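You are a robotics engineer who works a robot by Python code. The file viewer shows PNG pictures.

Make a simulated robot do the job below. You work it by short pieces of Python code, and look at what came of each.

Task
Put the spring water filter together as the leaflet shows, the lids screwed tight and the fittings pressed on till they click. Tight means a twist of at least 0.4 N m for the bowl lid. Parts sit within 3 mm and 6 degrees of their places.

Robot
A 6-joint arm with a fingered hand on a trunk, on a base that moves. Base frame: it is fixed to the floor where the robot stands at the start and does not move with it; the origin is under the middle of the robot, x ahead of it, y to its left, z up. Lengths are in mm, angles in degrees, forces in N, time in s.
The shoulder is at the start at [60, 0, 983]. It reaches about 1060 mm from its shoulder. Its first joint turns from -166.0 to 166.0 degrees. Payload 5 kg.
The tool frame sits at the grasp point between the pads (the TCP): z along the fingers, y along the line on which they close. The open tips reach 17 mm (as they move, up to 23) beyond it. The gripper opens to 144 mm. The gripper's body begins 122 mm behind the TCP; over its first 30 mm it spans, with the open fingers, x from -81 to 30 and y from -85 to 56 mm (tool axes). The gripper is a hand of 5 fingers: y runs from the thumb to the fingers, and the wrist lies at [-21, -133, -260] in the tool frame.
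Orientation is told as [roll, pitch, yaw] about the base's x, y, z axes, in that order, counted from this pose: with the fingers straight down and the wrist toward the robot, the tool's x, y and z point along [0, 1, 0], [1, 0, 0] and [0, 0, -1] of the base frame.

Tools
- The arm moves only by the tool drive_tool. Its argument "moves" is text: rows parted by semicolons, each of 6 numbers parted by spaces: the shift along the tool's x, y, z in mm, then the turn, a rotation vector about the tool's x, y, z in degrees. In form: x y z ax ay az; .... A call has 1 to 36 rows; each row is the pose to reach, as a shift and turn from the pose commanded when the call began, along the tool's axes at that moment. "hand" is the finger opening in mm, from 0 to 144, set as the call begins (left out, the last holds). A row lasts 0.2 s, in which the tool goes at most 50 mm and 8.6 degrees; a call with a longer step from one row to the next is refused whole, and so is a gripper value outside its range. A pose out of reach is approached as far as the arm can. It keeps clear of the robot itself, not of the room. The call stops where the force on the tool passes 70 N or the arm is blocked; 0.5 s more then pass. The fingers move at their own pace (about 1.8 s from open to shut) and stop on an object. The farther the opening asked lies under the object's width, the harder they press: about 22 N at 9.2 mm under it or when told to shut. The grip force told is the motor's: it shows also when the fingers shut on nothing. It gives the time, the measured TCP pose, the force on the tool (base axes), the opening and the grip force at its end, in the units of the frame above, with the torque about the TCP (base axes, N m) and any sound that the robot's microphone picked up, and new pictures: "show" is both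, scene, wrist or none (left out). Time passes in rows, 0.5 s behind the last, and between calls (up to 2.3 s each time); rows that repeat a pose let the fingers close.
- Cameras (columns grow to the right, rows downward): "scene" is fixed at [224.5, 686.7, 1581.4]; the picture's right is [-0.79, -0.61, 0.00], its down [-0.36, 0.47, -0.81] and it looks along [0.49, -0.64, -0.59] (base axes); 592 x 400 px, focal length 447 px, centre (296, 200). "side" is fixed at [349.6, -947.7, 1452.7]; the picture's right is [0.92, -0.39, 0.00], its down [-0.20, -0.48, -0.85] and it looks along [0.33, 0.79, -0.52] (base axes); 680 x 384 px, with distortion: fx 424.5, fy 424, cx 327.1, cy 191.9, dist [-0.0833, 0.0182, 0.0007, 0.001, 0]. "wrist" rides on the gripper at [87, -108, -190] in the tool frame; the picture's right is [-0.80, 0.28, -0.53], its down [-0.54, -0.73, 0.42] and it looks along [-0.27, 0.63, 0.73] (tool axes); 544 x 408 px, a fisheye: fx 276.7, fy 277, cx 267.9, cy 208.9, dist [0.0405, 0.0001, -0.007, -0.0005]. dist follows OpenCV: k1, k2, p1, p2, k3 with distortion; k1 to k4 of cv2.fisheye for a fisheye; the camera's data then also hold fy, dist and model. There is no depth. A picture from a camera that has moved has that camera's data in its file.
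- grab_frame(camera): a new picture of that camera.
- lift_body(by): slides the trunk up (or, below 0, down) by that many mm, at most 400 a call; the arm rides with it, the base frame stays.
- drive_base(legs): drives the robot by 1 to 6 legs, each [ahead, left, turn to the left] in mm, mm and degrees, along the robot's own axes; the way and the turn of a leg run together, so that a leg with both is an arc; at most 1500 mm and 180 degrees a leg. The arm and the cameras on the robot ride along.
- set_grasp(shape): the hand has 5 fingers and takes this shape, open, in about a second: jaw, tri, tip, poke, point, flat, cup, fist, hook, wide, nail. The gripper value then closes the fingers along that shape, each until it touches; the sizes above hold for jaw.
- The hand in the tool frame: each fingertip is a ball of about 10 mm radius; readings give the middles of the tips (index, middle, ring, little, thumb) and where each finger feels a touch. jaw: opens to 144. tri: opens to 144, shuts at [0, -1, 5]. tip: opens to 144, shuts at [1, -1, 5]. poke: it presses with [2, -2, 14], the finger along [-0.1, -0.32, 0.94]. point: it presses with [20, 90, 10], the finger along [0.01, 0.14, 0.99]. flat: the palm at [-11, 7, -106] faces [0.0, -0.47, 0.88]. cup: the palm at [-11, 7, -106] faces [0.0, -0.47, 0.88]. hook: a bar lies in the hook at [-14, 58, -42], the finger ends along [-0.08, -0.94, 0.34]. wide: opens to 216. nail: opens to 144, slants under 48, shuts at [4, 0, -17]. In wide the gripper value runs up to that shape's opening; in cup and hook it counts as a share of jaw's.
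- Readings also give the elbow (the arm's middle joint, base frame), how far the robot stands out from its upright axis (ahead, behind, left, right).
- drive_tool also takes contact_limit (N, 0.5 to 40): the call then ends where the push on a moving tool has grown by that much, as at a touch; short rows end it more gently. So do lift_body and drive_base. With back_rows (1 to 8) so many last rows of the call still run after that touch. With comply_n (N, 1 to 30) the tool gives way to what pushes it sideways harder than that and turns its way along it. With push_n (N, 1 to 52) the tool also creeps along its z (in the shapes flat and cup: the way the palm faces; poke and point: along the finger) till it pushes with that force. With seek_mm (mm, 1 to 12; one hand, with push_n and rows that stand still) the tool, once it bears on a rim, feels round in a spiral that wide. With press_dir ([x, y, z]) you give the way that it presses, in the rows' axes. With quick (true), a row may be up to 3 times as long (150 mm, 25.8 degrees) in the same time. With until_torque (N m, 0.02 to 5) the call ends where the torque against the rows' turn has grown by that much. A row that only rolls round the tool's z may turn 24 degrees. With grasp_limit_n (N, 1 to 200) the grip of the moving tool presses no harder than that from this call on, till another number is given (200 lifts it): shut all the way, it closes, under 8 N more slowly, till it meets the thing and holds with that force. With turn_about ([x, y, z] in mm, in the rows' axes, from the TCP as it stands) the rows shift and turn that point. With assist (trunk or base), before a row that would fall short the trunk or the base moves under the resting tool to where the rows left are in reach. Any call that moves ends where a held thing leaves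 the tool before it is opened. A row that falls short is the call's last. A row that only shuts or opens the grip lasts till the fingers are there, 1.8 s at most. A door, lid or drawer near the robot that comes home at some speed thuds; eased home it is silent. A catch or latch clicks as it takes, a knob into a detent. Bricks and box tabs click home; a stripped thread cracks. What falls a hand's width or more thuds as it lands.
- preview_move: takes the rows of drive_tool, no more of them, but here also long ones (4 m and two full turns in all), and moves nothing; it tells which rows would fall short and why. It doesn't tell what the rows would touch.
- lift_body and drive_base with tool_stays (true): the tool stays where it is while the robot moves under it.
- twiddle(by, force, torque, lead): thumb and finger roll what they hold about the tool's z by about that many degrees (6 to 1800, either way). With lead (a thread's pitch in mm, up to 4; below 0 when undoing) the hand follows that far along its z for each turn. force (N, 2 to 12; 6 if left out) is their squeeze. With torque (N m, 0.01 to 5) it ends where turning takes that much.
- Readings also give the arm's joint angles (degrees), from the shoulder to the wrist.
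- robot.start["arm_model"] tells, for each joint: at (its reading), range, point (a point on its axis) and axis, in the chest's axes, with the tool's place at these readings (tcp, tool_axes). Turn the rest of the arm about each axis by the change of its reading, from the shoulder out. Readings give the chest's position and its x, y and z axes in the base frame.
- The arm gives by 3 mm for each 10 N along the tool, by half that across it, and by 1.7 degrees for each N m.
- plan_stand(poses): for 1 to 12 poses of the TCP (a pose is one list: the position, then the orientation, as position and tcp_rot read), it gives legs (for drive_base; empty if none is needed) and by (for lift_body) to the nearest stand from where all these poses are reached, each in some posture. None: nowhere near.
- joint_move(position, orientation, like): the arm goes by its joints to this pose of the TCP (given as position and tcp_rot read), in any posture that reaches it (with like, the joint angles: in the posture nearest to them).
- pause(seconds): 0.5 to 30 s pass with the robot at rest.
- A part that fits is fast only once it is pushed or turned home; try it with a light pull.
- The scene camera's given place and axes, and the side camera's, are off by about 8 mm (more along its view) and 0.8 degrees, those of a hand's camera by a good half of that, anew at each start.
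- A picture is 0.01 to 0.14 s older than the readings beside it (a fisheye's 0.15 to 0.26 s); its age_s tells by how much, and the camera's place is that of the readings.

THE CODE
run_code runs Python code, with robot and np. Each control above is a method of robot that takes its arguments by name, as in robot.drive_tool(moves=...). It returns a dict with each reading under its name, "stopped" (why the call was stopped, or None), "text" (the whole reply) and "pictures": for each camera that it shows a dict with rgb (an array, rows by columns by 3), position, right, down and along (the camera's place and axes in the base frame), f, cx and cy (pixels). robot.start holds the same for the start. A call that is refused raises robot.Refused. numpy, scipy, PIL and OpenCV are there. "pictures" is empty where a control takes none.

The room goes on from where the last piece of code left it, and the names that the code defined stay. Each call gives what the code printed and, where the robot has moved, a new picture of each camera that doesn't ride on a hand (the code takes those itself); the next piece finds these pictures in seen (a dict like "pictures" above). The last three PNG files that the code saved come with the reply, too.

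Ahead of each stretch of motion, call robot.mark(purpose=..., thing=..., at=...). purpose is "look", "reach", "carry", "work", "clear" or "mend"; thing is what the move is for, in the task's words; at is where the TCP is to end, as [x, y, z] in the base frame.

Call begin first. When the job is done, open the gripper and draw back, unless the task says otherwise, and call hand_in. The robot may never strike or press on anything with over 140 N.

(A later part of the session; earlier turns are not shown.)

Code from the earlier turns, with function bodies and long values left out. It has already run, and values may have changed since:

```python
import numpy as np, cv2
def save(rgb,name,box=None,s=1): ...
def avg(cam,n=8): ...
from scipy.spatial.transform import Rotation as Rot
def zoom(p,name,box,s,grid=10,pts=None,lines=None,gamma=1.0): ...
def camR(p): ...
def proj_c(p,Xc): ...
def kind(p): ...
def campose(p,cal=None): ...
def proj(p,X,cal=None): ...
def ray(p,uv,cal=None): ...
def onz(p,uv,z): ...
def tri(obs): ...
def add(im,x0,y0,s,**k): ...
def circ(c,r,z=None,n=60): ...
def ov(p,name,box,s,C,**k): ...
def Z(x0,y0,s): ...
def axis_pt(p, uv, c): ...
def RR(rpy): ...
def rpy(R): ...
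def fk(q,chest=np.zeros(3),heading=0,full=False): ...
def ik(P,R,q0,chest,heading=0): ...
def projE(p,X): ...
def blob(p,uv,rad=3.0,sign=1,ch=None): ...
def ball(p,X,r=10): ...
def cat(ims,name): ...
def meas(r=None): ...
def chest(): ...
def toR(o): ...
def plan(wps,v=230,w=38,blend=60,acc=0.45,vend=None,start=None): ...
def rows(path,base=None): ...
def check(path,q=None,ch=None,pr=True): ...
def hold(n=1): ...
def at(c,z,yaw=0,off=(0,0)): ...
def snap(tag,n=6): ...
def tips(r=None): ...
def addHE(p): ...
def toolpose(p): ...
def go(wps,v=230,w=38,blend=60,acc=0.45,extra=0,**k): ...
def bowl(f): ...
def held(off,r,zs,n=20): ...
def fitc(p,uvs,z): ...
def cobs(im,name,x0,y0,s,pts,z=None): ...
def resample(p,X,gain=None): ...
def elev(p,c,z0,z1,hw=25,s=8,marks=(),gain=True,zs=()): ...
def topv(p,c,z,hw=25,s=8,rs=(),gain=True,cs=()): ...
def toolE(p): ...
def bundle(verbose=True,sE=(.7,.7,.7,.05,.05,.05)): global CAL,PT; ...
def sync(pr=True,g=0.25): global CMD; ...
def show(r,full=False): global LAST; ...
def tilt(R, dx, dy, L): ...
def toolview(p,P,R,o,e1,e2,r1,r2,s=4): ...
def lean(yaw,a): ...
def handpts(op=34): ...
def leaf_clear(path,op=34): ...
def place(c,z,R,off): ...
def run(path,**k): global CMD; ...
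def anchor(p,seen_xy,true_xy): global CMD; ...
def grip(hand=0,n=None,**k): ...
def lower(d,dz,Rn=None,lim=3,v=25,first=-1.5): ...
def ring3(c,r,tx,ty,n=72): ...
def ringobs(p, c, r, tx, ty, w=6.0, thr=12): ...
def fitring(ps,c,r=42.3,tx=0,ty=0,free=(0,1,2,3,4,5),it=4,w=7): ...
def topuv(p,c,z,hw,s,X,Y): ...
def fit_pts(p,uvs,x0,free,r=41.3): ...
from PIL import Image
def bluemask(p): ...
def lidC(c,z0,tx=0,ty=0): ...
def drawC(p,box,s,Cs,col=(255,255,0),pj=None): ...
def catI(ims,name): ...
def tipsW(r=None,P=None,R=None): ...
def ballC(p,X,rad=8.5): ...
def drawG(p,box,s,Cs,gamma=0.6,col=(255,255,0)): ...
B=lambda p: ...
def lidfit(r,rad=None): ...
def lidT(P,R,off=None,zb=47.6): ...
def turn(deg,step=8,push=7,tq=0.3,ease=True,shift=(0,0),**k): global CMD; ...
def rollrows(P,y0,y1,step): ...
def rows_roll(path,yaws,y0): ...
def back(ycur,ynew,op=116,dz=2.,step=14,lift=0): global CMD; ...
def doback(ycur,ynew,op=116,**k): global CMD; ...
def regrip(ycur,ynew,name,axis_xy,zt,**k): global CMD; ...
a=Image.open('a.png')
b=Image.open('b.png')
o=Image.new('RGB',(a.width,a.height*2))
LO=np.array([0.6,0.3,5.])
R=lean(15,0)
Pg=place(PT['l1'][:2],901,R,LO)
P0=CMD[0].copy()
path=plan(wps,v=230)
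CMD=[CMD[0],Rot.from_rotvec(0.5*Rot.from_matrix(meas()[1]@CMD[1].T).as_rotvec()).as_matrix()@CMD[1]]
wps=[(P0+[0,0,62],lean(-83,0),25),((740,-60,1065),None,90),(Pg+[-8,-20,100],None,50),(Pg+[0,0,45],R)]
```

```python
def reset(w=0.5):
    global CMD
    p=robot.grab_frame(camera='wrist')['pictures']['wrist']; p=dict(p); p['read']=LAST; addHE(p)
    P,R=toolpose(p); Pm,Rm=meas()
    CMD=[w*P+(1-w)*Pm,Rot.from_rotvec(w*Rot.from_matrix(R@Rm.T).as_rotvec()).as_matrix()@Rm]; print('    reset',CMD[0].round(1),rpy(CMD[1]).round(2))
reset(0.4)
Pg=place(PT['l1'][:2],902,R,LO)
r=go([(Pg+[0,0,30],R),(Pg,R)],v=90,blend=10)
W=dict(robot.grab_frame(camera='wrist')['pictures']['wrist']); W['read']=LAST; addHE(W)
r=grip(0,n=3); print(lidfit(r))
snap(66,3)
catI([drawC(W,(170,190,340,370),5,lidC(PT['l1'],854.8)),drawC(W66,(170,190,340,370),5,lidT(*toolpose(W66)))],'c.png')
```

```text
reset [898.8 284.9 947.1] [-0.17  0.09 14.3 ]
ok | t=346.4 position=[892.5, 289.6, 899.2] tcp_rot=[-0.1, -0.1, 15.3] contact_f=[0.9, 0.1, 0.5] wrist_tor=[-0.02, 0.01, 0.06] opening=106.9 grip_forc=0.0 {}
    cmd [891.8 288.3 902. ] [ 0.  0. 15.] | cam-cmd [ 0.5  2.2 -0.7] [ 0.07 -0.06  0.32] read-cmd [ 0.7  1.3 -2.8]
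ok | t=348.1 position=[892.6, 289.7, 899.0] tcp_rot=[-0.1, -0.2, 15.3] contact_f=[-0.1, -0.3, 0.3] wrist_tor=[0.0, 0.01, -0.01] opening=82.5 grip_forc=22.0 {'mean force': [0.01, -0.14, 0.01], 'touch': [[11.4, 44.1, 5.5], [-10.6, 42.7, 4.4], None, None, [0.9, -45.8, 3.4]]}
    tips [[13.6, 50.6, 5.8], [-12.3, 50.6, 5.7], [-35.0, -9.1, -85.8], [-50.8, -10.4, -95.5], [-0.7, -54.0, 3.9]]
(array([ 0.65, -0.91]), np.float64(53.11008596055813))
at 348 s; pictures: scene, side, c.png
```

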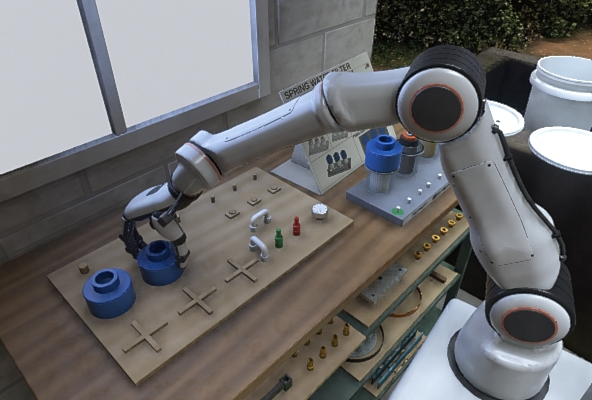

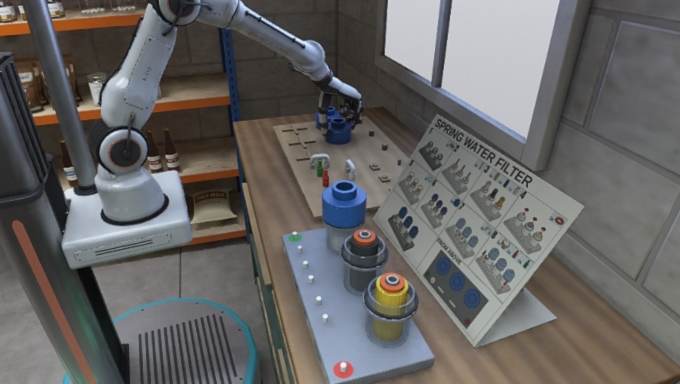

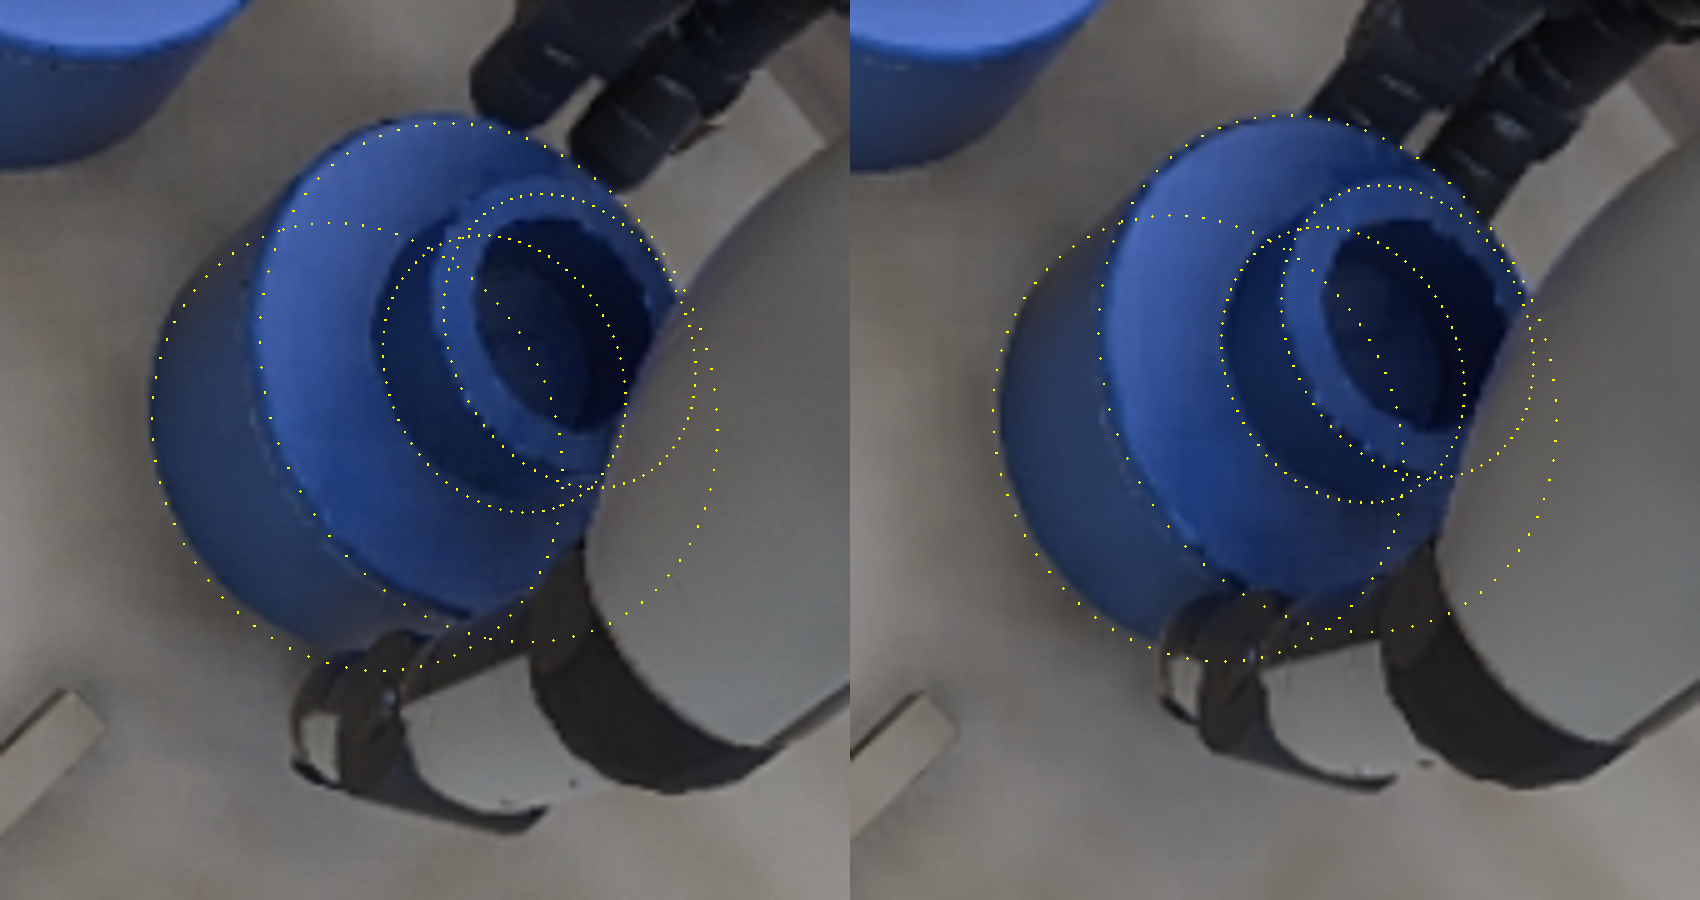

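```python
LO=np.array([0.8,0.2,5.]); f=PT['f1']
reset(0.5)
R=lean(40,0); Ph=place(f[:2],1016,R,LO); P0=CMD[0].copy()
wps=[(P0+[0,0,85],lean(16,0),45),((722,-130,1088),None,90),(Ph+[0,0,76],R,30),(Ph,R)]
path=plan(wps,v=220); Q=check(path); print(leaf_clear(path,85).min())
for p,Rr in path[-8:]: print(p.round(0),rpy(Rr).round(0), 'd to f0 %.0f'%np.linalg.norm(p[:2]-PT['f0'][:2]),'bottom %.0f'%(p[2]-46.5))
robot.mark(purpose='carry',thing='second lid',at=[650,-393,1004])
r=go(wps,v=220)
snap(67,6)
catI([elev(S67,f[:2],925,1045,hw=60,s=7,marks=(-46,46)),elev(D67,f[:2],925,1045,hw=60,s=7,marks=(-46,46))],'a.png')
catI([topv(W67,PT[k][:2],881.7,hw=16,s=12,rs=(5,)) for k in ('s2','s3','s4','s5')],'b.png')
Cb=[np.array(circ(f[:2],46,942.9,n=72))]
catI([drawC(W66,(170,190,340,370),5,lidT(*toolpose(W66))),drawC(W67,(170,190,340,370),5,lidT(*toolpose(W67))+Cb)],'c.png')
```

```text
reset [892.5 290.2 900.1] [-0.03 -0.16 15.31]
rows 23 err 0.0 maxstep [ 5.  7.  0. 11.  6.  8. 10.] min q5 24 min q3 52 end [  60.   39.    0.   59.    1.  109. -138.]
124.0
[ 698. -217. 1089.] [ 0.  0. 34.] d to f0 62 bottom 1043
[ 687. -258. 1090.] [ 0.  0. 36.] d to f0 26 bottom 1043
[ 676. -298. 1091.] [ 0.  0. 37.] d to f0 33 bottom 1044
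[ 665. -339. 1091.] [ 0.  0. 38.] d to f0 71 bottom 1045
[ 654. -379. 1089.] [ 0.  0. 40.] d to f0 112 bottom 1043
[ 650. -394. 1053.] [ 0.  0. 40.] d to f0 126 bottom 1007
[ 650. -394. 1025.] [ 0.  0. 40.] d to f0 126 bottom 979
[ 650. -394. 1016.] [ 0.  0. 40.] d to f0 126 bottom 970
ok | t=353.9 position=[647.2, -395.8, 1014.7] tcp_rot=[0.2, 0.1, 39.9] contact_f=[0.2, -0.4, -0.6] wrist_tor=[0.0, 0.01, -0.02] opening=82.1 grip_forc=21.8 {'touch': [[11.6, 44.5, 6.0], [-10.7, 42.8, 4.7], None, None, [1.9, -46.5, 4.3]]}
    cmd [ 650.4 -393.6 1016. ] [ 0.  0. 40.] | cam-cmd [-3.1 -0.9 -0.6] [ 0.26  0.17 -0.1 ] read-cmd [-3.2 -2.2 -1.3]
at 354 s; pictures: scene, side, a.png, b.png, c.png
```

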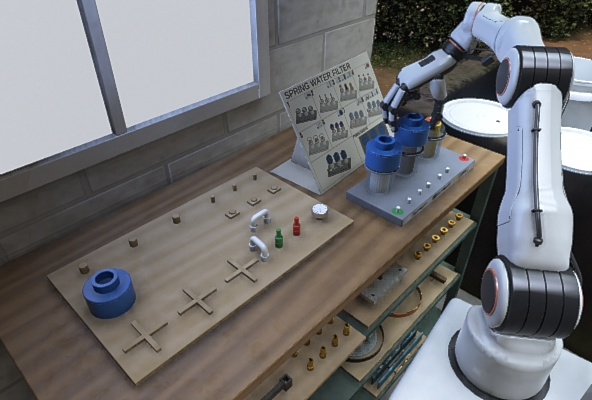

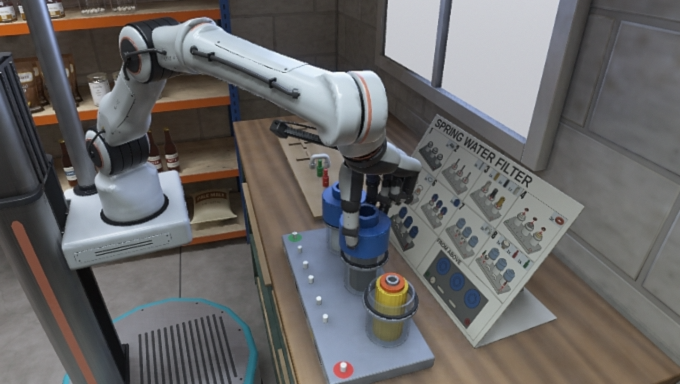

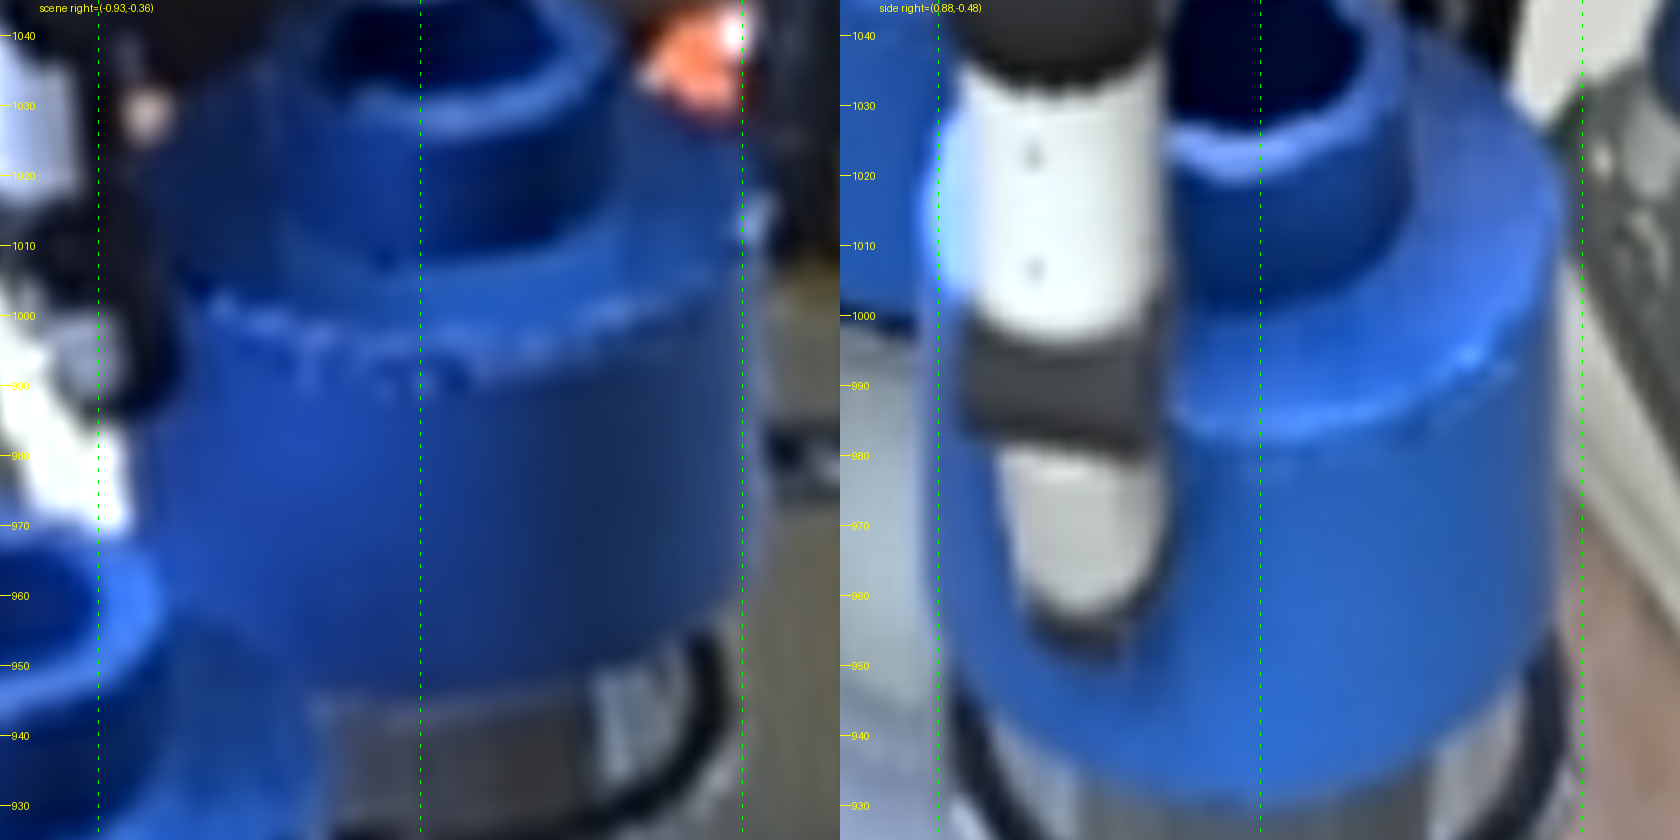

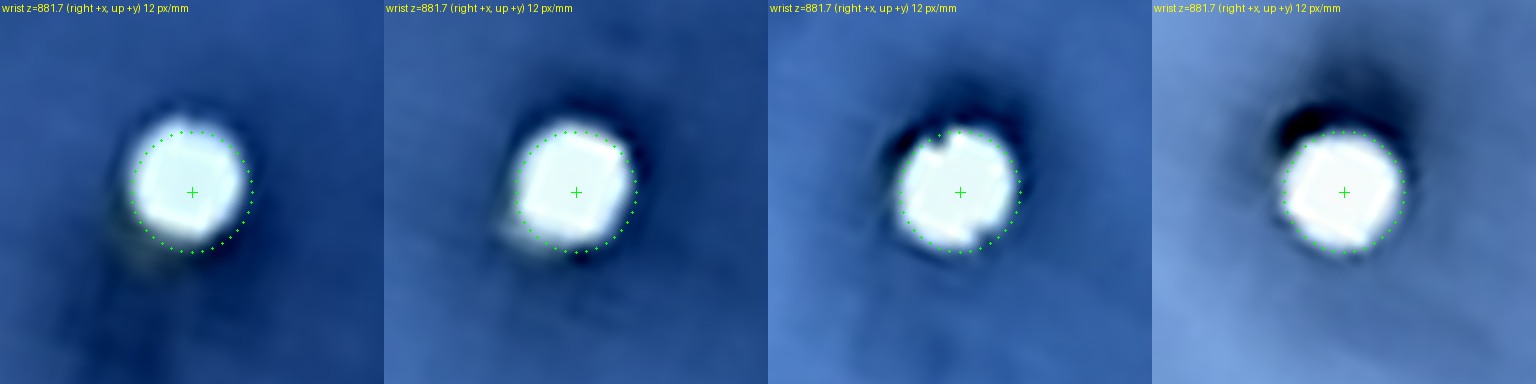

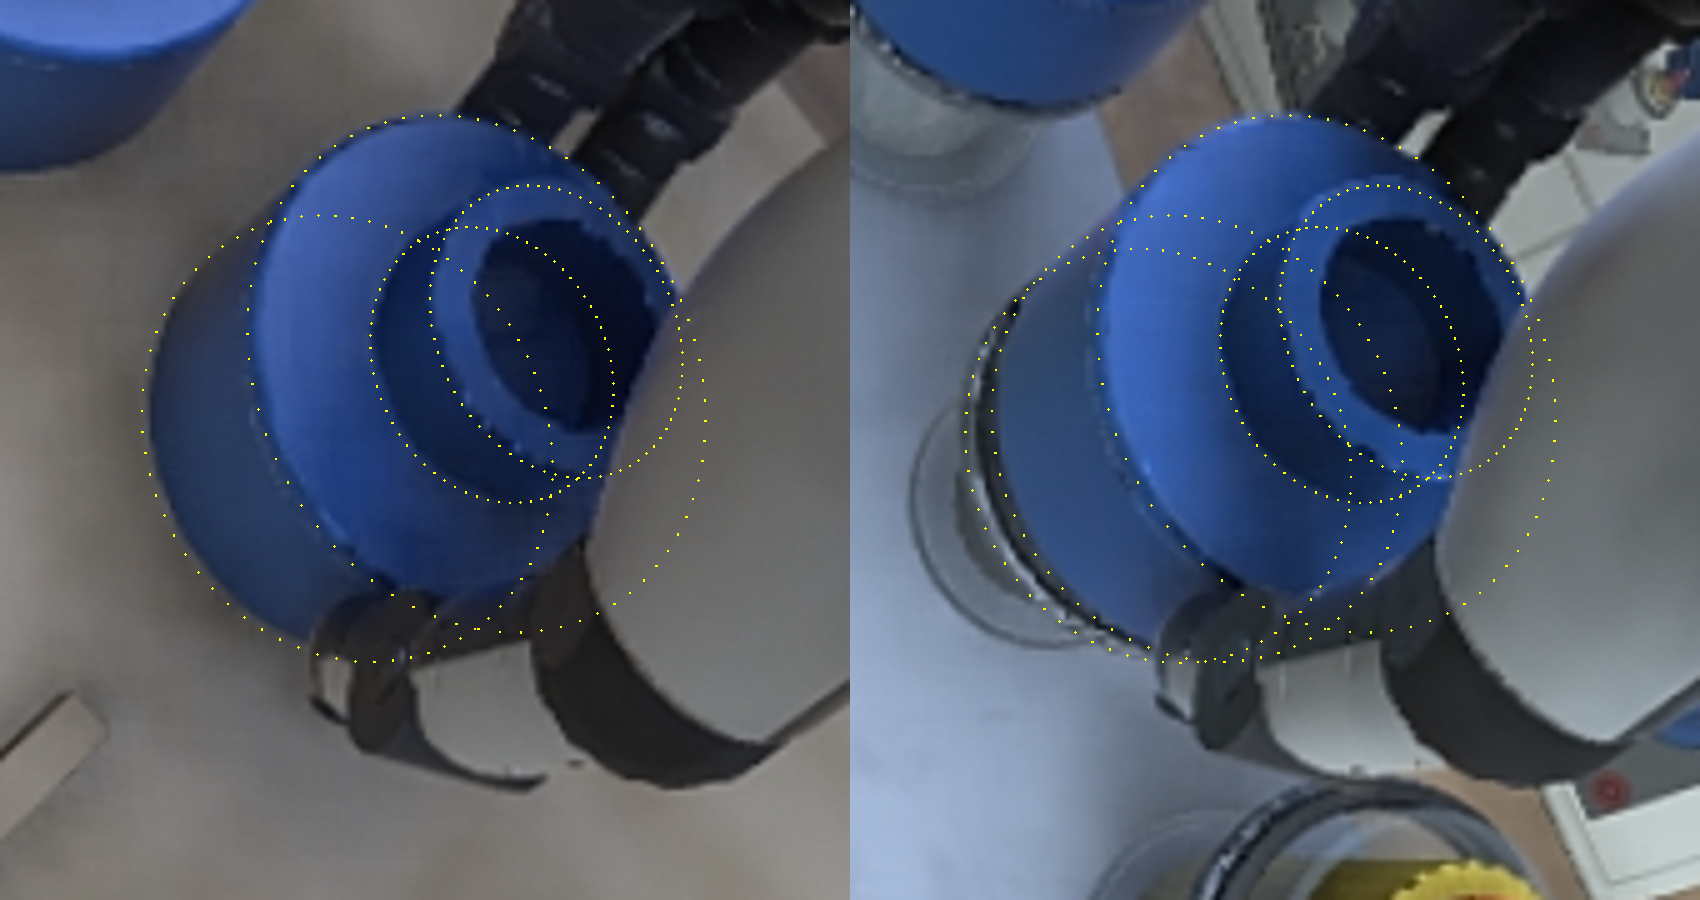

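```python
reset(0.5)
r=lower((3.2,1.3),-18,Rn=lean(40,0),lim=4,v=20,first=-1)
snap(68,6)
catI([elev(S68,f[:2],905,1025,hw=60,s=7,marks=(-46,46)),elev(D68,f[:2],905,1025,hw=60,s=7,marks=(-46,46))],'a.png')
```

```text
reset [ 647.3 -395.2 1015.1] [ 0.25  0.03 39.9 ]
STOP stopped in row 8: the force on the tool changed by as much as was asked; the commanded pose now lies on the row's line, as far along as the tool got | t=355.9 position=[650.5, -394.0, 1003.8] tcp_rot=[-0.2, -0.2, 39.8] contact_f=[-2.4, -1.0, 0.1] wrist_tor=[0.05, -0.08, -0.02] opening=82.2 grip_forc=21.8 {'touch': [[12.4, 43.6, 5.9], [-11.3, 42.8, 5.0], None, None, [1.9, -46.9, 4.2]], 'stopped in row 8': "the force on the tool changed by as much as was asked; the commanded pose now lies on the row's line, as far along as the tool got"}
    cmd [ 650.5 -393.9 1003.8] [ 0.  0. 40.] | cam-cmd [-1.6 -1.5 -0.1] [-0.04 -0.14 -0.23] read-cmd [ 0.  -0.1  0. ]
at 356 s; pictures: scene, side, a.png
```

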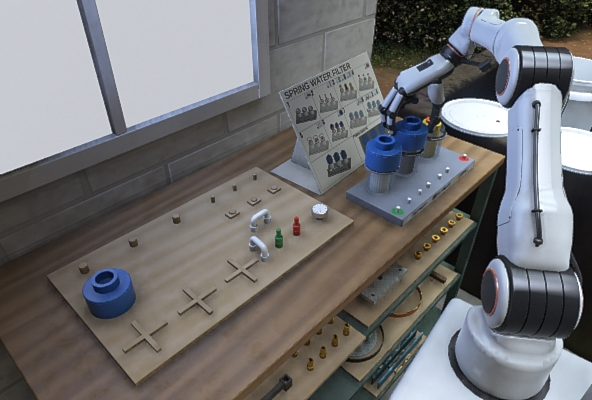

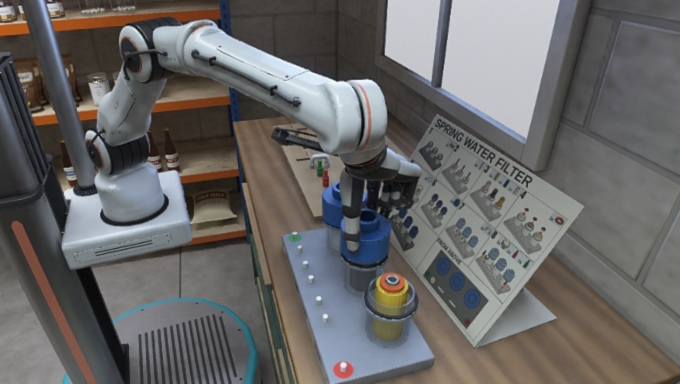

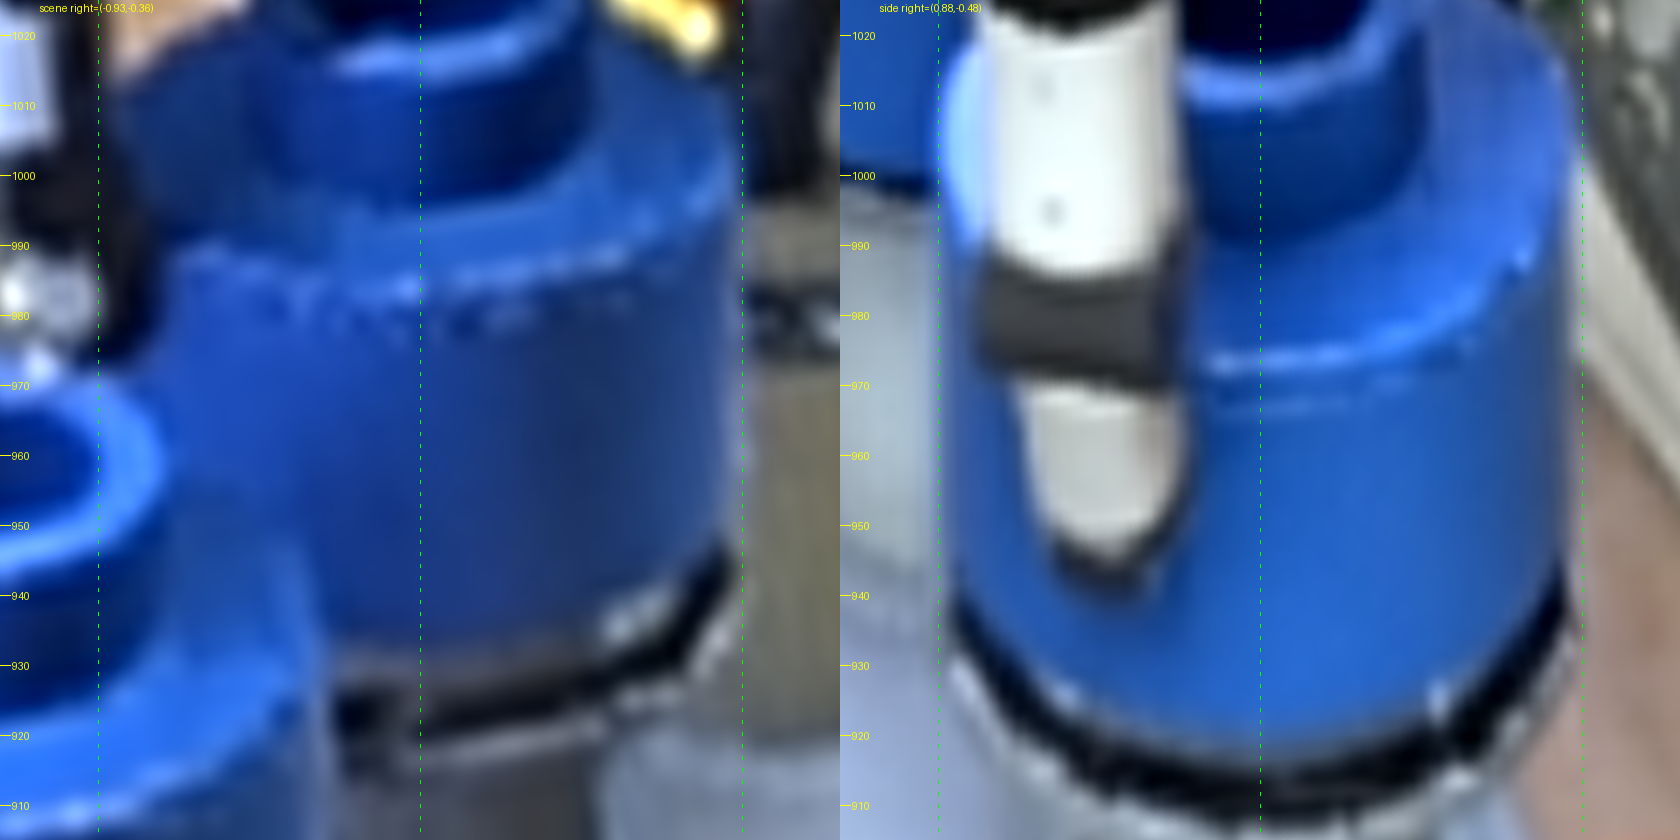

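```python
robot.mark(purpose='work',thing='second lid',at=[650,-393,1001])
r=turn(216,step=8.3,push=6,tq=0.3,shift=(-0.5,-0.2))
print(r['joint angles'],r["joints allow a turn about the tool's z of"])
snap(69,4)
catI([elev(S69,f[:2],905,1025,hw=60,s=7,marks=(-46,46)),elev(D69,f[:2],905,1025,hw=60,s=7,marks=(-46,46))],'a.png')
```

```text
ok | t=361.9 position=[648.8, -391.2, 1001.2] tcp_rot=[0.2, -0.2, -175.9] contact_f=[-4.5, 2.3, 5.6] wrist_tor=[0.04, 0.15, 0.07] opening=82.0 grip_forc=21.9 {'touch': [[10.9, 43.4, 4.8], [-10.6, 43.7, 5.5], None, None, [2.5, -45.9, 3.6]]}
    turned 216.0 yaw [  -0.    -0.  -176.1] read-cmd [-0.7  1.5  0. ] [-0.25  0.16  0.18] tips [[12.1, 50.8, 6.2], [-13.4, 50.5, 5.1]] [1.6, -54.4, 4.1]
[38.6, 48.9, 0.0, 44.3, -88.2, 149.7, 70.9] [0.0, -120.0]
at 362 s; pictures: scene, side, a.png
```

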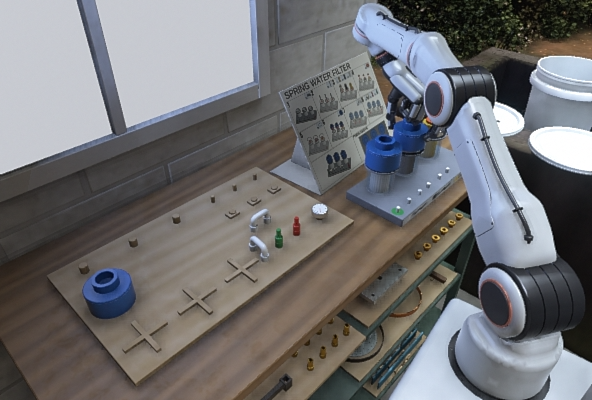

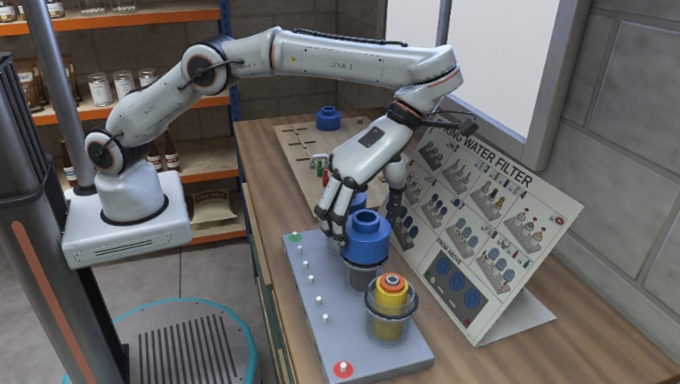

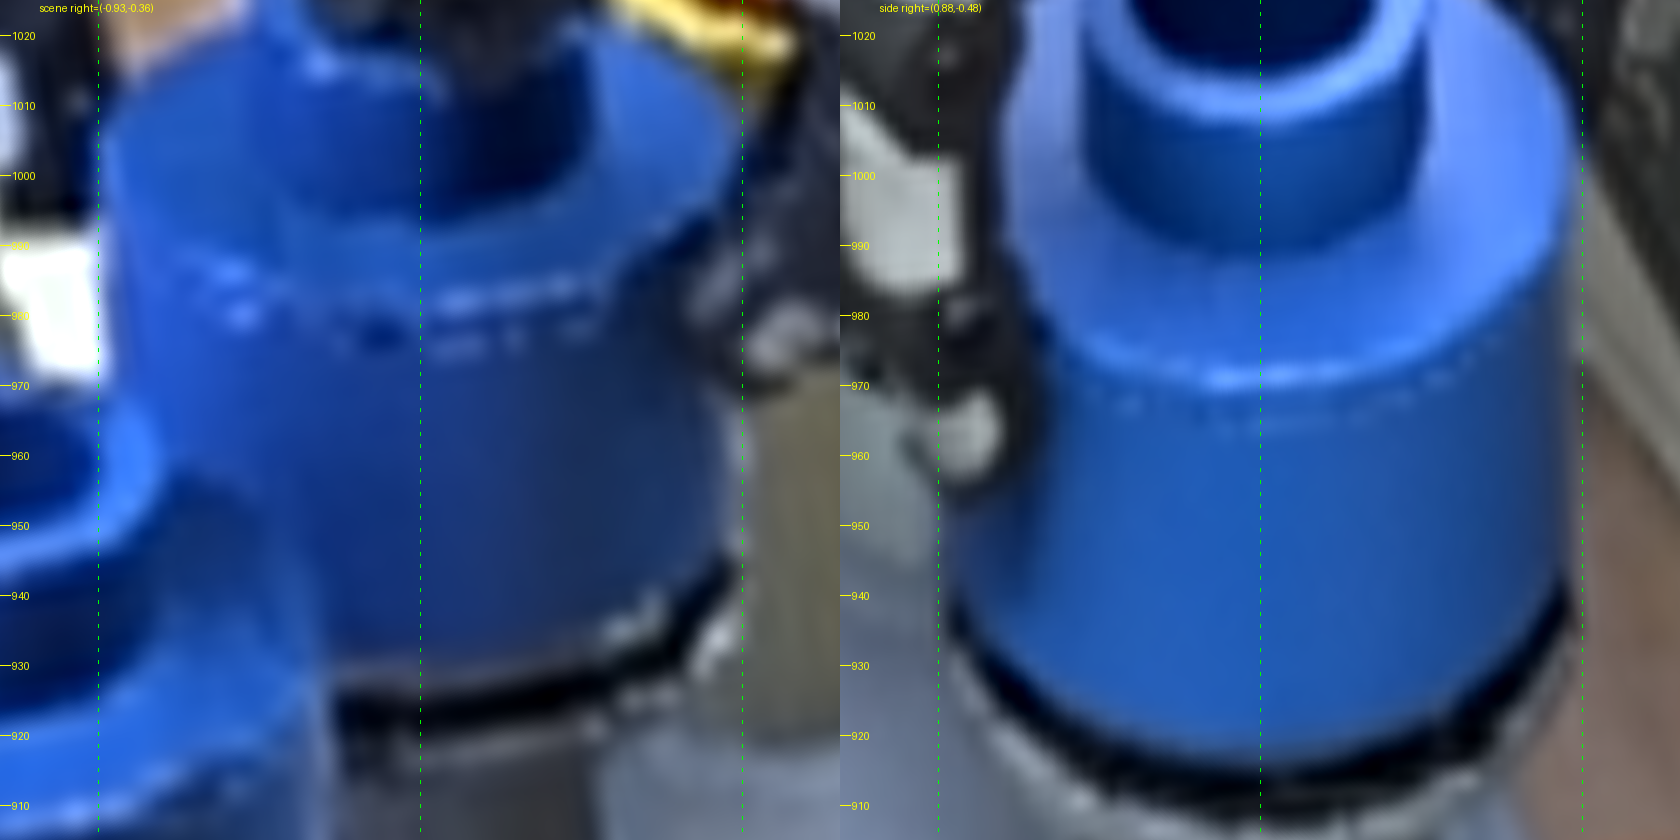

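```python
def back(ycur,ynew,op=116,dz=2.,step=16,lift=0,axis=None):
    P0,R0=CMD[0].copy(),CMD[1].copy(); ax=P0+R0@(LO*[1,1,0])
    if axis is not None: ax[:2]=axis[:2]
    Rz=lambda a:Rot.from_euler('z',a,degrees=True).as_matrix()
    Pn=ax-(Rz(ynew-ycur)@R0)@(LO*[1,1,0])+[0,0,dz]
    L=[(P0,ycur)]
    if lift:
        L+=[((P0+Pn)/2+[0,0,lift*0.45],ycur+5),(Pn+[0,0,lift],ycur+13)]; ya=ycur+13; yb=ynew-12; Pm=Pn+[0,0,lift]
    else:
        L+=[(Pn,ycur+7)]; ya=ycur+7; yb=ynew-5; Pm=Pn
    n=int(np.ceil((yb-ya)/step)); L+=[(Pm,y) for y in np.linspace(ya,yb,n+1)[1:]]
    if lift: L+=[(Pm,ynew-4),(Pn+[0,0,lift*0.55],ynew),(Pn+[0,0,lift*0.15],ynew),(Pn,ynew)]
    else: L+=[(Pn,ynew)]
    mv='; '.join(' '.join('%.2f'%a for a in [*(R0.T@(p-P0)),0,0,-(y-ycur)]) for p,y in L)
    return mv,(Pn,Rz(ynew-ycur)@R0)
LO=np.array([1.1,-0.3,5.])
mv,end=back(-176,52,dz=4,lift=24,axis=(649.8,-393.2))
print(robot.preview_move(moves=mv)['text'])
r=regrip(-176,52,'second lid',f,1001,dz=4,op=104,lift=24,axis=(649.8,-393.2))
snap(70,3)
catI([drawC(W66,(170,190,340,370),5,lidT(*toolpose(W66))),drawC(W70,(170,190,340,370),5,lidT(*toolpose(W70))+Cb)],'c.png')
```

```text
every row is in reach
fingertips at the last pose, as now bent (base frame): [[674.0, -345.0, 997.0], [693.0, -360.0, 998.0], [676.0, -419.0, 1096.0], [688.0, -431.0, 1103.0], [617.0, -434.0, 999.0]]
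ok | t=368.3 position=[652.4, -392.3, 1003.1] tcp_rot=[0.0, -0.2, 51.8] contact_f=[0.3, -0.4, 0.2] wrist_tor=[-0.04, -0.01, 0.0] opening=105.1 grip_forc=0.3 {}
    cmd [ 650.9 -393.6 1003.1] [-0.04 -0.03 51.93] | cam-cmd [ 1.2  1.2 -0.5] [ 0.17 -0.06  0.01] read-cmd [1.5 1.3 0. ]
at 368 s; pictures: scene, side, c.png
```

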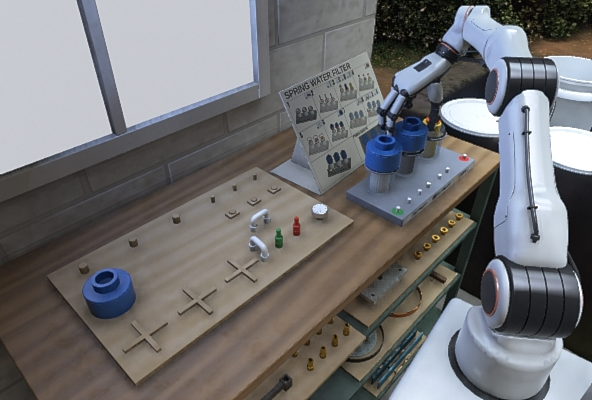

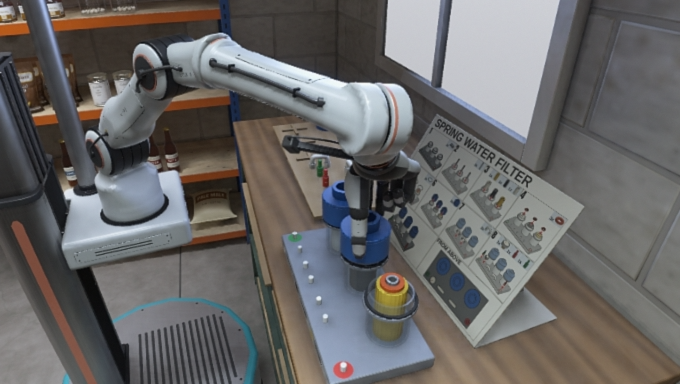

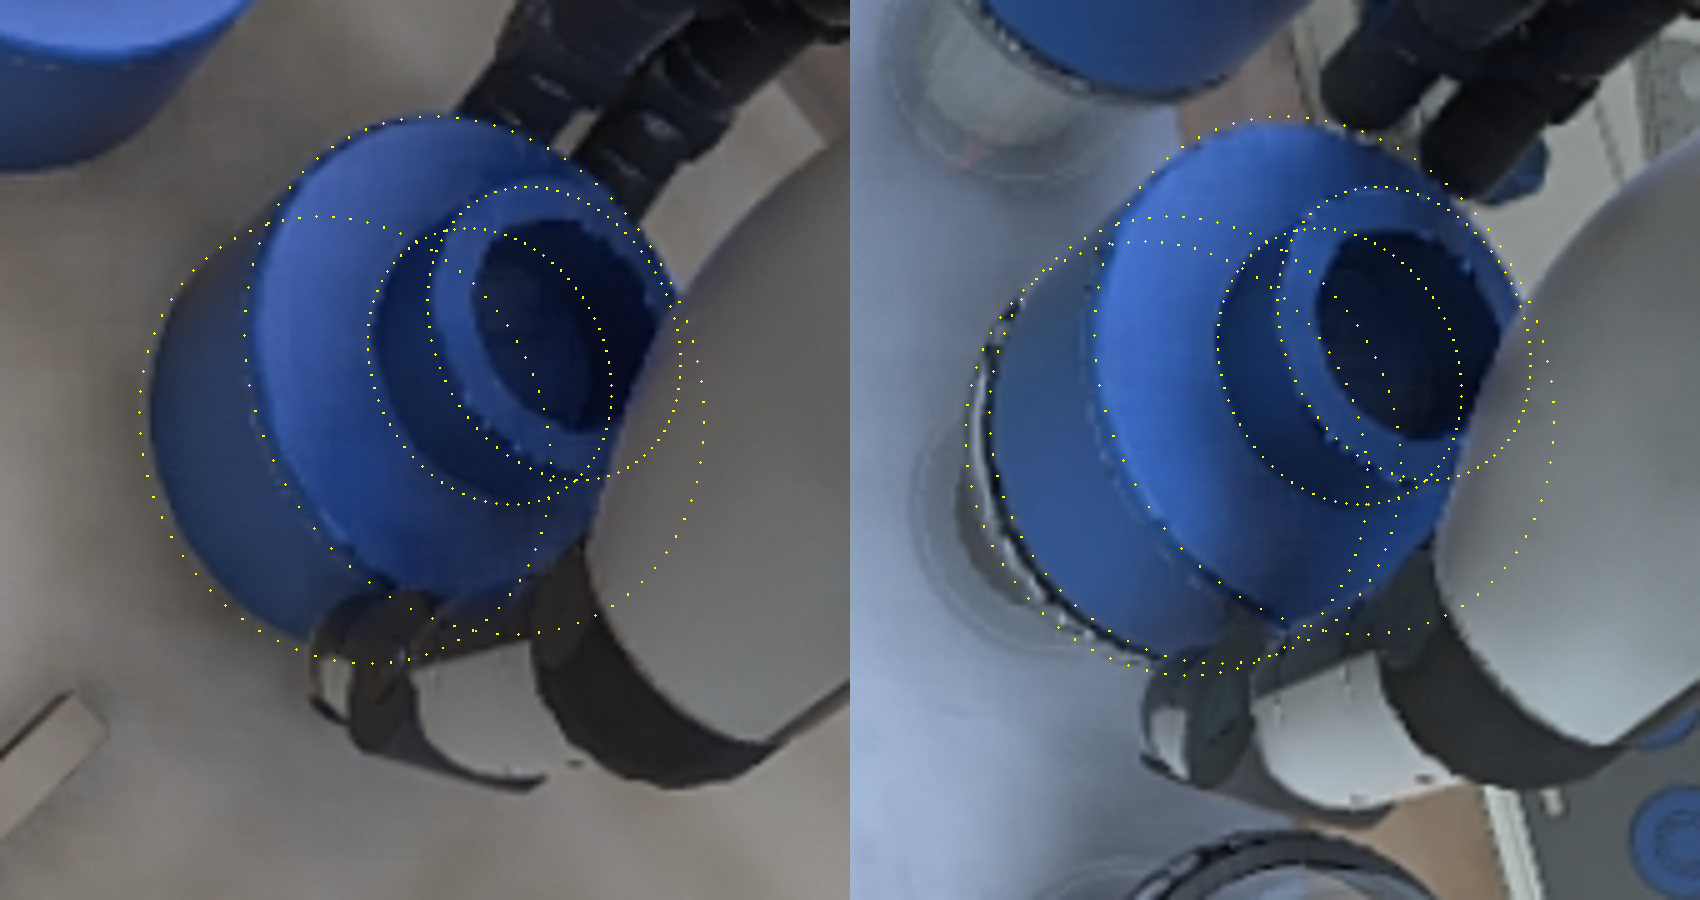

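```python
catI([drawG(W70,(165,185,235,240),12,[],gamma=1),topv(W70,PT['f0'][:2],868.5,hw=55,s=6,rs=(37,))],'a.png')
catI([topv(W55,PT['f0'][:2],868.5,hw=55,s=5,rs=(37,)),topv(W67,PT['f0'][:2],868.5,hw=55,s=5,rs=(37,)),topv(W69,PT['f0'][:2],868.5,hw=55,s=5,rs=(37,))],'b.png')
```

```text
at 368 s; pictures: a.png, b.png
```

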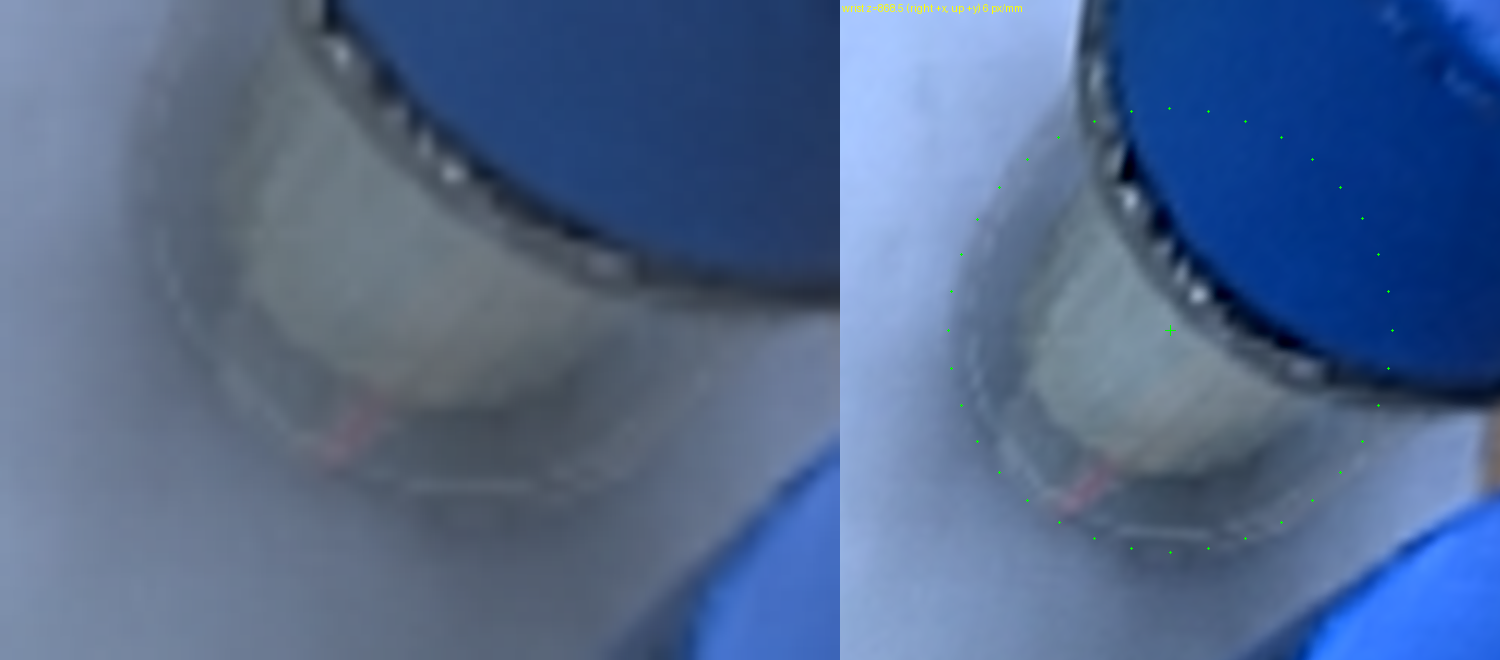

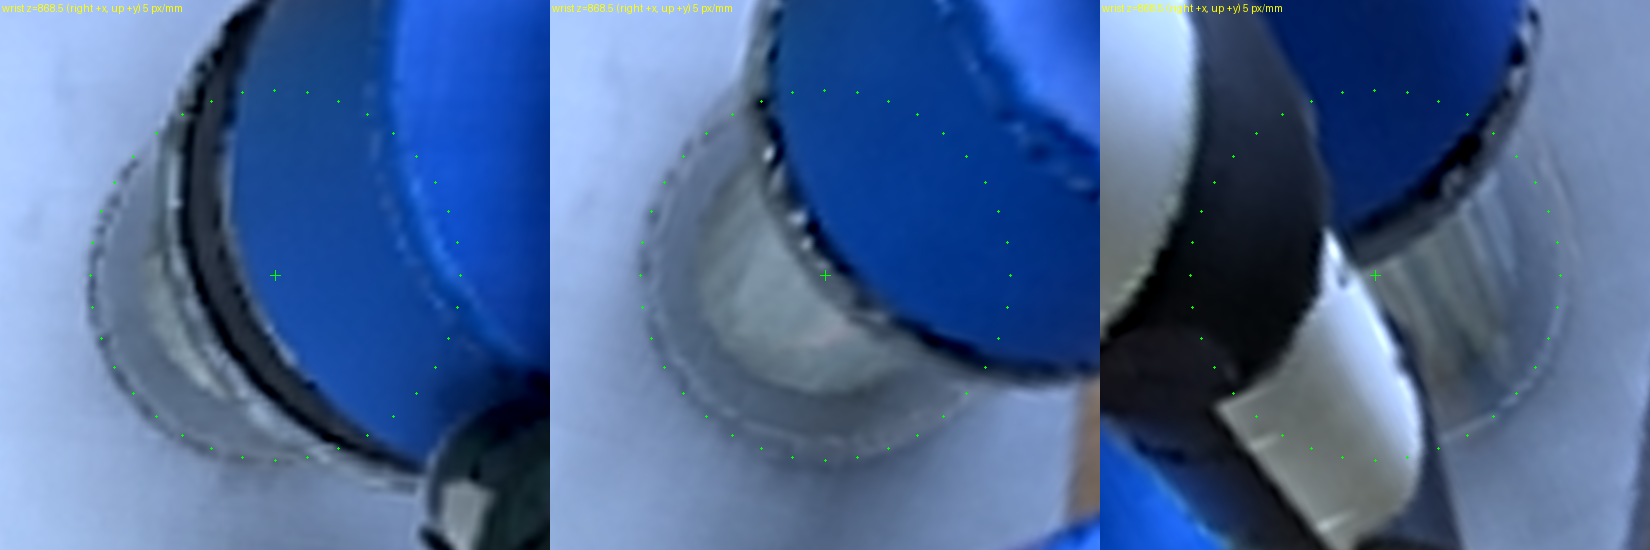

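```python
def closeat(d=(0,0,0)):
    Pn=CMD[0]+np.array(d,float)
    r=run([(Pn,CMD[1])]*4,hand=0)
    print('    ',r['fingertips'][:2],r['fingertips'][4],np.round(lidfit(r)[0],1))
    return r
robot.mark(purpose='work',thing='second lid',at=[650,-393,1000])
closeat((-1.0,-1.0,-0.5))
r=turn(228,step=8.3,push=5,tq=0.3)
if not r['stopped']:
    r=regrip(-176,52,'second lid',f,999,dz=3,op=104,lift=24)
    robot.mark(purpose='work',thing='second lid',at=[650,-393,998])
    r=run(hold(3),hand=0); print(r['fingertips'],lidfit(r))
    r=turn(228,step=8.3,push=5,tq=0.3)
snap(71,4)
catI([elev(S71,f[:2],905,1025,hw=60,s=7,marks=(-46,46)),elev(D71,f[:2],905,1025,hw=60,s=7,marks=(-46,46))],'a.png')
```

```text
ok | t=370.4 position=[650.5, -393.6, 1002.0] tcp_rot=[0.0, -0.2, 51.8] contact_f=[1.9, 0.1, -0.3] wrist_tor=[-0.01, -0.03, -0.07] opening=81.4 grip_forc=22.2 {'mean force': [0.69, 0.22, -0.12], 'touch': [[12.0, 43.1, 5.5], [-11.0, 42.4, 6.1], None, None, [0.8, -46.0, 3.6]]}
     [[12.9, 51.2, 6.6], [-11.6, 49.4, 7.1]] [0.3, -54.3, 3.9] [ 4.4 -1.3]
ok | t=376.7 position=[647.8, -390.7, 998.4] tcp_rot=[0.2, -0.2, -176.1] contact_f=[-1.8, 1.6, 6.9] wrist_tor=[0.01, -0.08, 0.07] opening=81.6 grip_forc=21.8 {'touch': [[12.6, 44.4, 6.3], [-10.7, 43.1, 5.0], None, None, [1.2, -46.3, 3.6]]}
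    turned 228.0 yaw [  -0.    -0.  -176.1] read-cmd [-0.6  2.4  0. ] [-0.25  0.16 -0.02] tips [[12.9, 51.2, 6.6], [-13.4, 50.2, 5.3]] [0.3, -54.3, 3.9]
ok | t=383.1 position=[650.9, -393.3, 997.9] tcp_rot=[0.2, -0.1, 52.0] contact_f=[0.2, 0.3, -0.9] wrist_tor=[0.02, -0.02, 0.0] opening=105.1 grip_forc=0.0 {}
    cmd [ 649.9 -394.6  997.9] [-0.04 -0.03 51.93] | cam-cmd [1.2 1.9 0.5] [0.28 0.12 0.13] read-cmd [1.  1.3 0. ]
ok | t=384.8 position=[650.9, -393.4, 998.0] tcp_rot=[0.2, 0.0, 52.0] contact_f=[1.1, -0.7, -0.6] wrist_tor=[-0.01, 0.03, 0.02] opening=82.8 grip_forc=21.8 {'mean force': [0.41, 0.09, -0.04], 'touch': [[12.1, 44.0, 6.3], [-10.7, 43.5, 5.2], None, None, [1.1, -45.8, 3.3]]}
[[11.8, 51.7, 6.2], [-12.7, 50.2, 4.7], [-34.9, -10.2, -85.7], [-51.3, -9.7, -95.4], [-0.2, -54.1, 3.7]] (array([ 2.72, -0.85]), np.float64(53.329252849414445))
ok | t=391.0 position=[648.7, -391.7, 996.3] tcp_rot=[0.4, -0.1, -176.1] contact_f=[-1.3, 2.2, 6.6] wrist_tor=[0.03, -0.03, 0.07] opening=82.1 grip_forc=22.5 {'touch': [[11.4, 44.2, 5.8], [-11.8, 43.9, 5.6], None, None, [0.3, -46.0, 4.4]]}
    turned 228.0 yaw [  -0.    -0.  -176.1] read-cmd [0.3 1.4 0. ] [-0.44  0.04 -0.02] tips [[13.5, 51.0, 6.3], [-12.7, 50.2, 4.7]] [-0.2, -54.1, 3.7]
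at 391 s; pictures: scene, side, a.png
```

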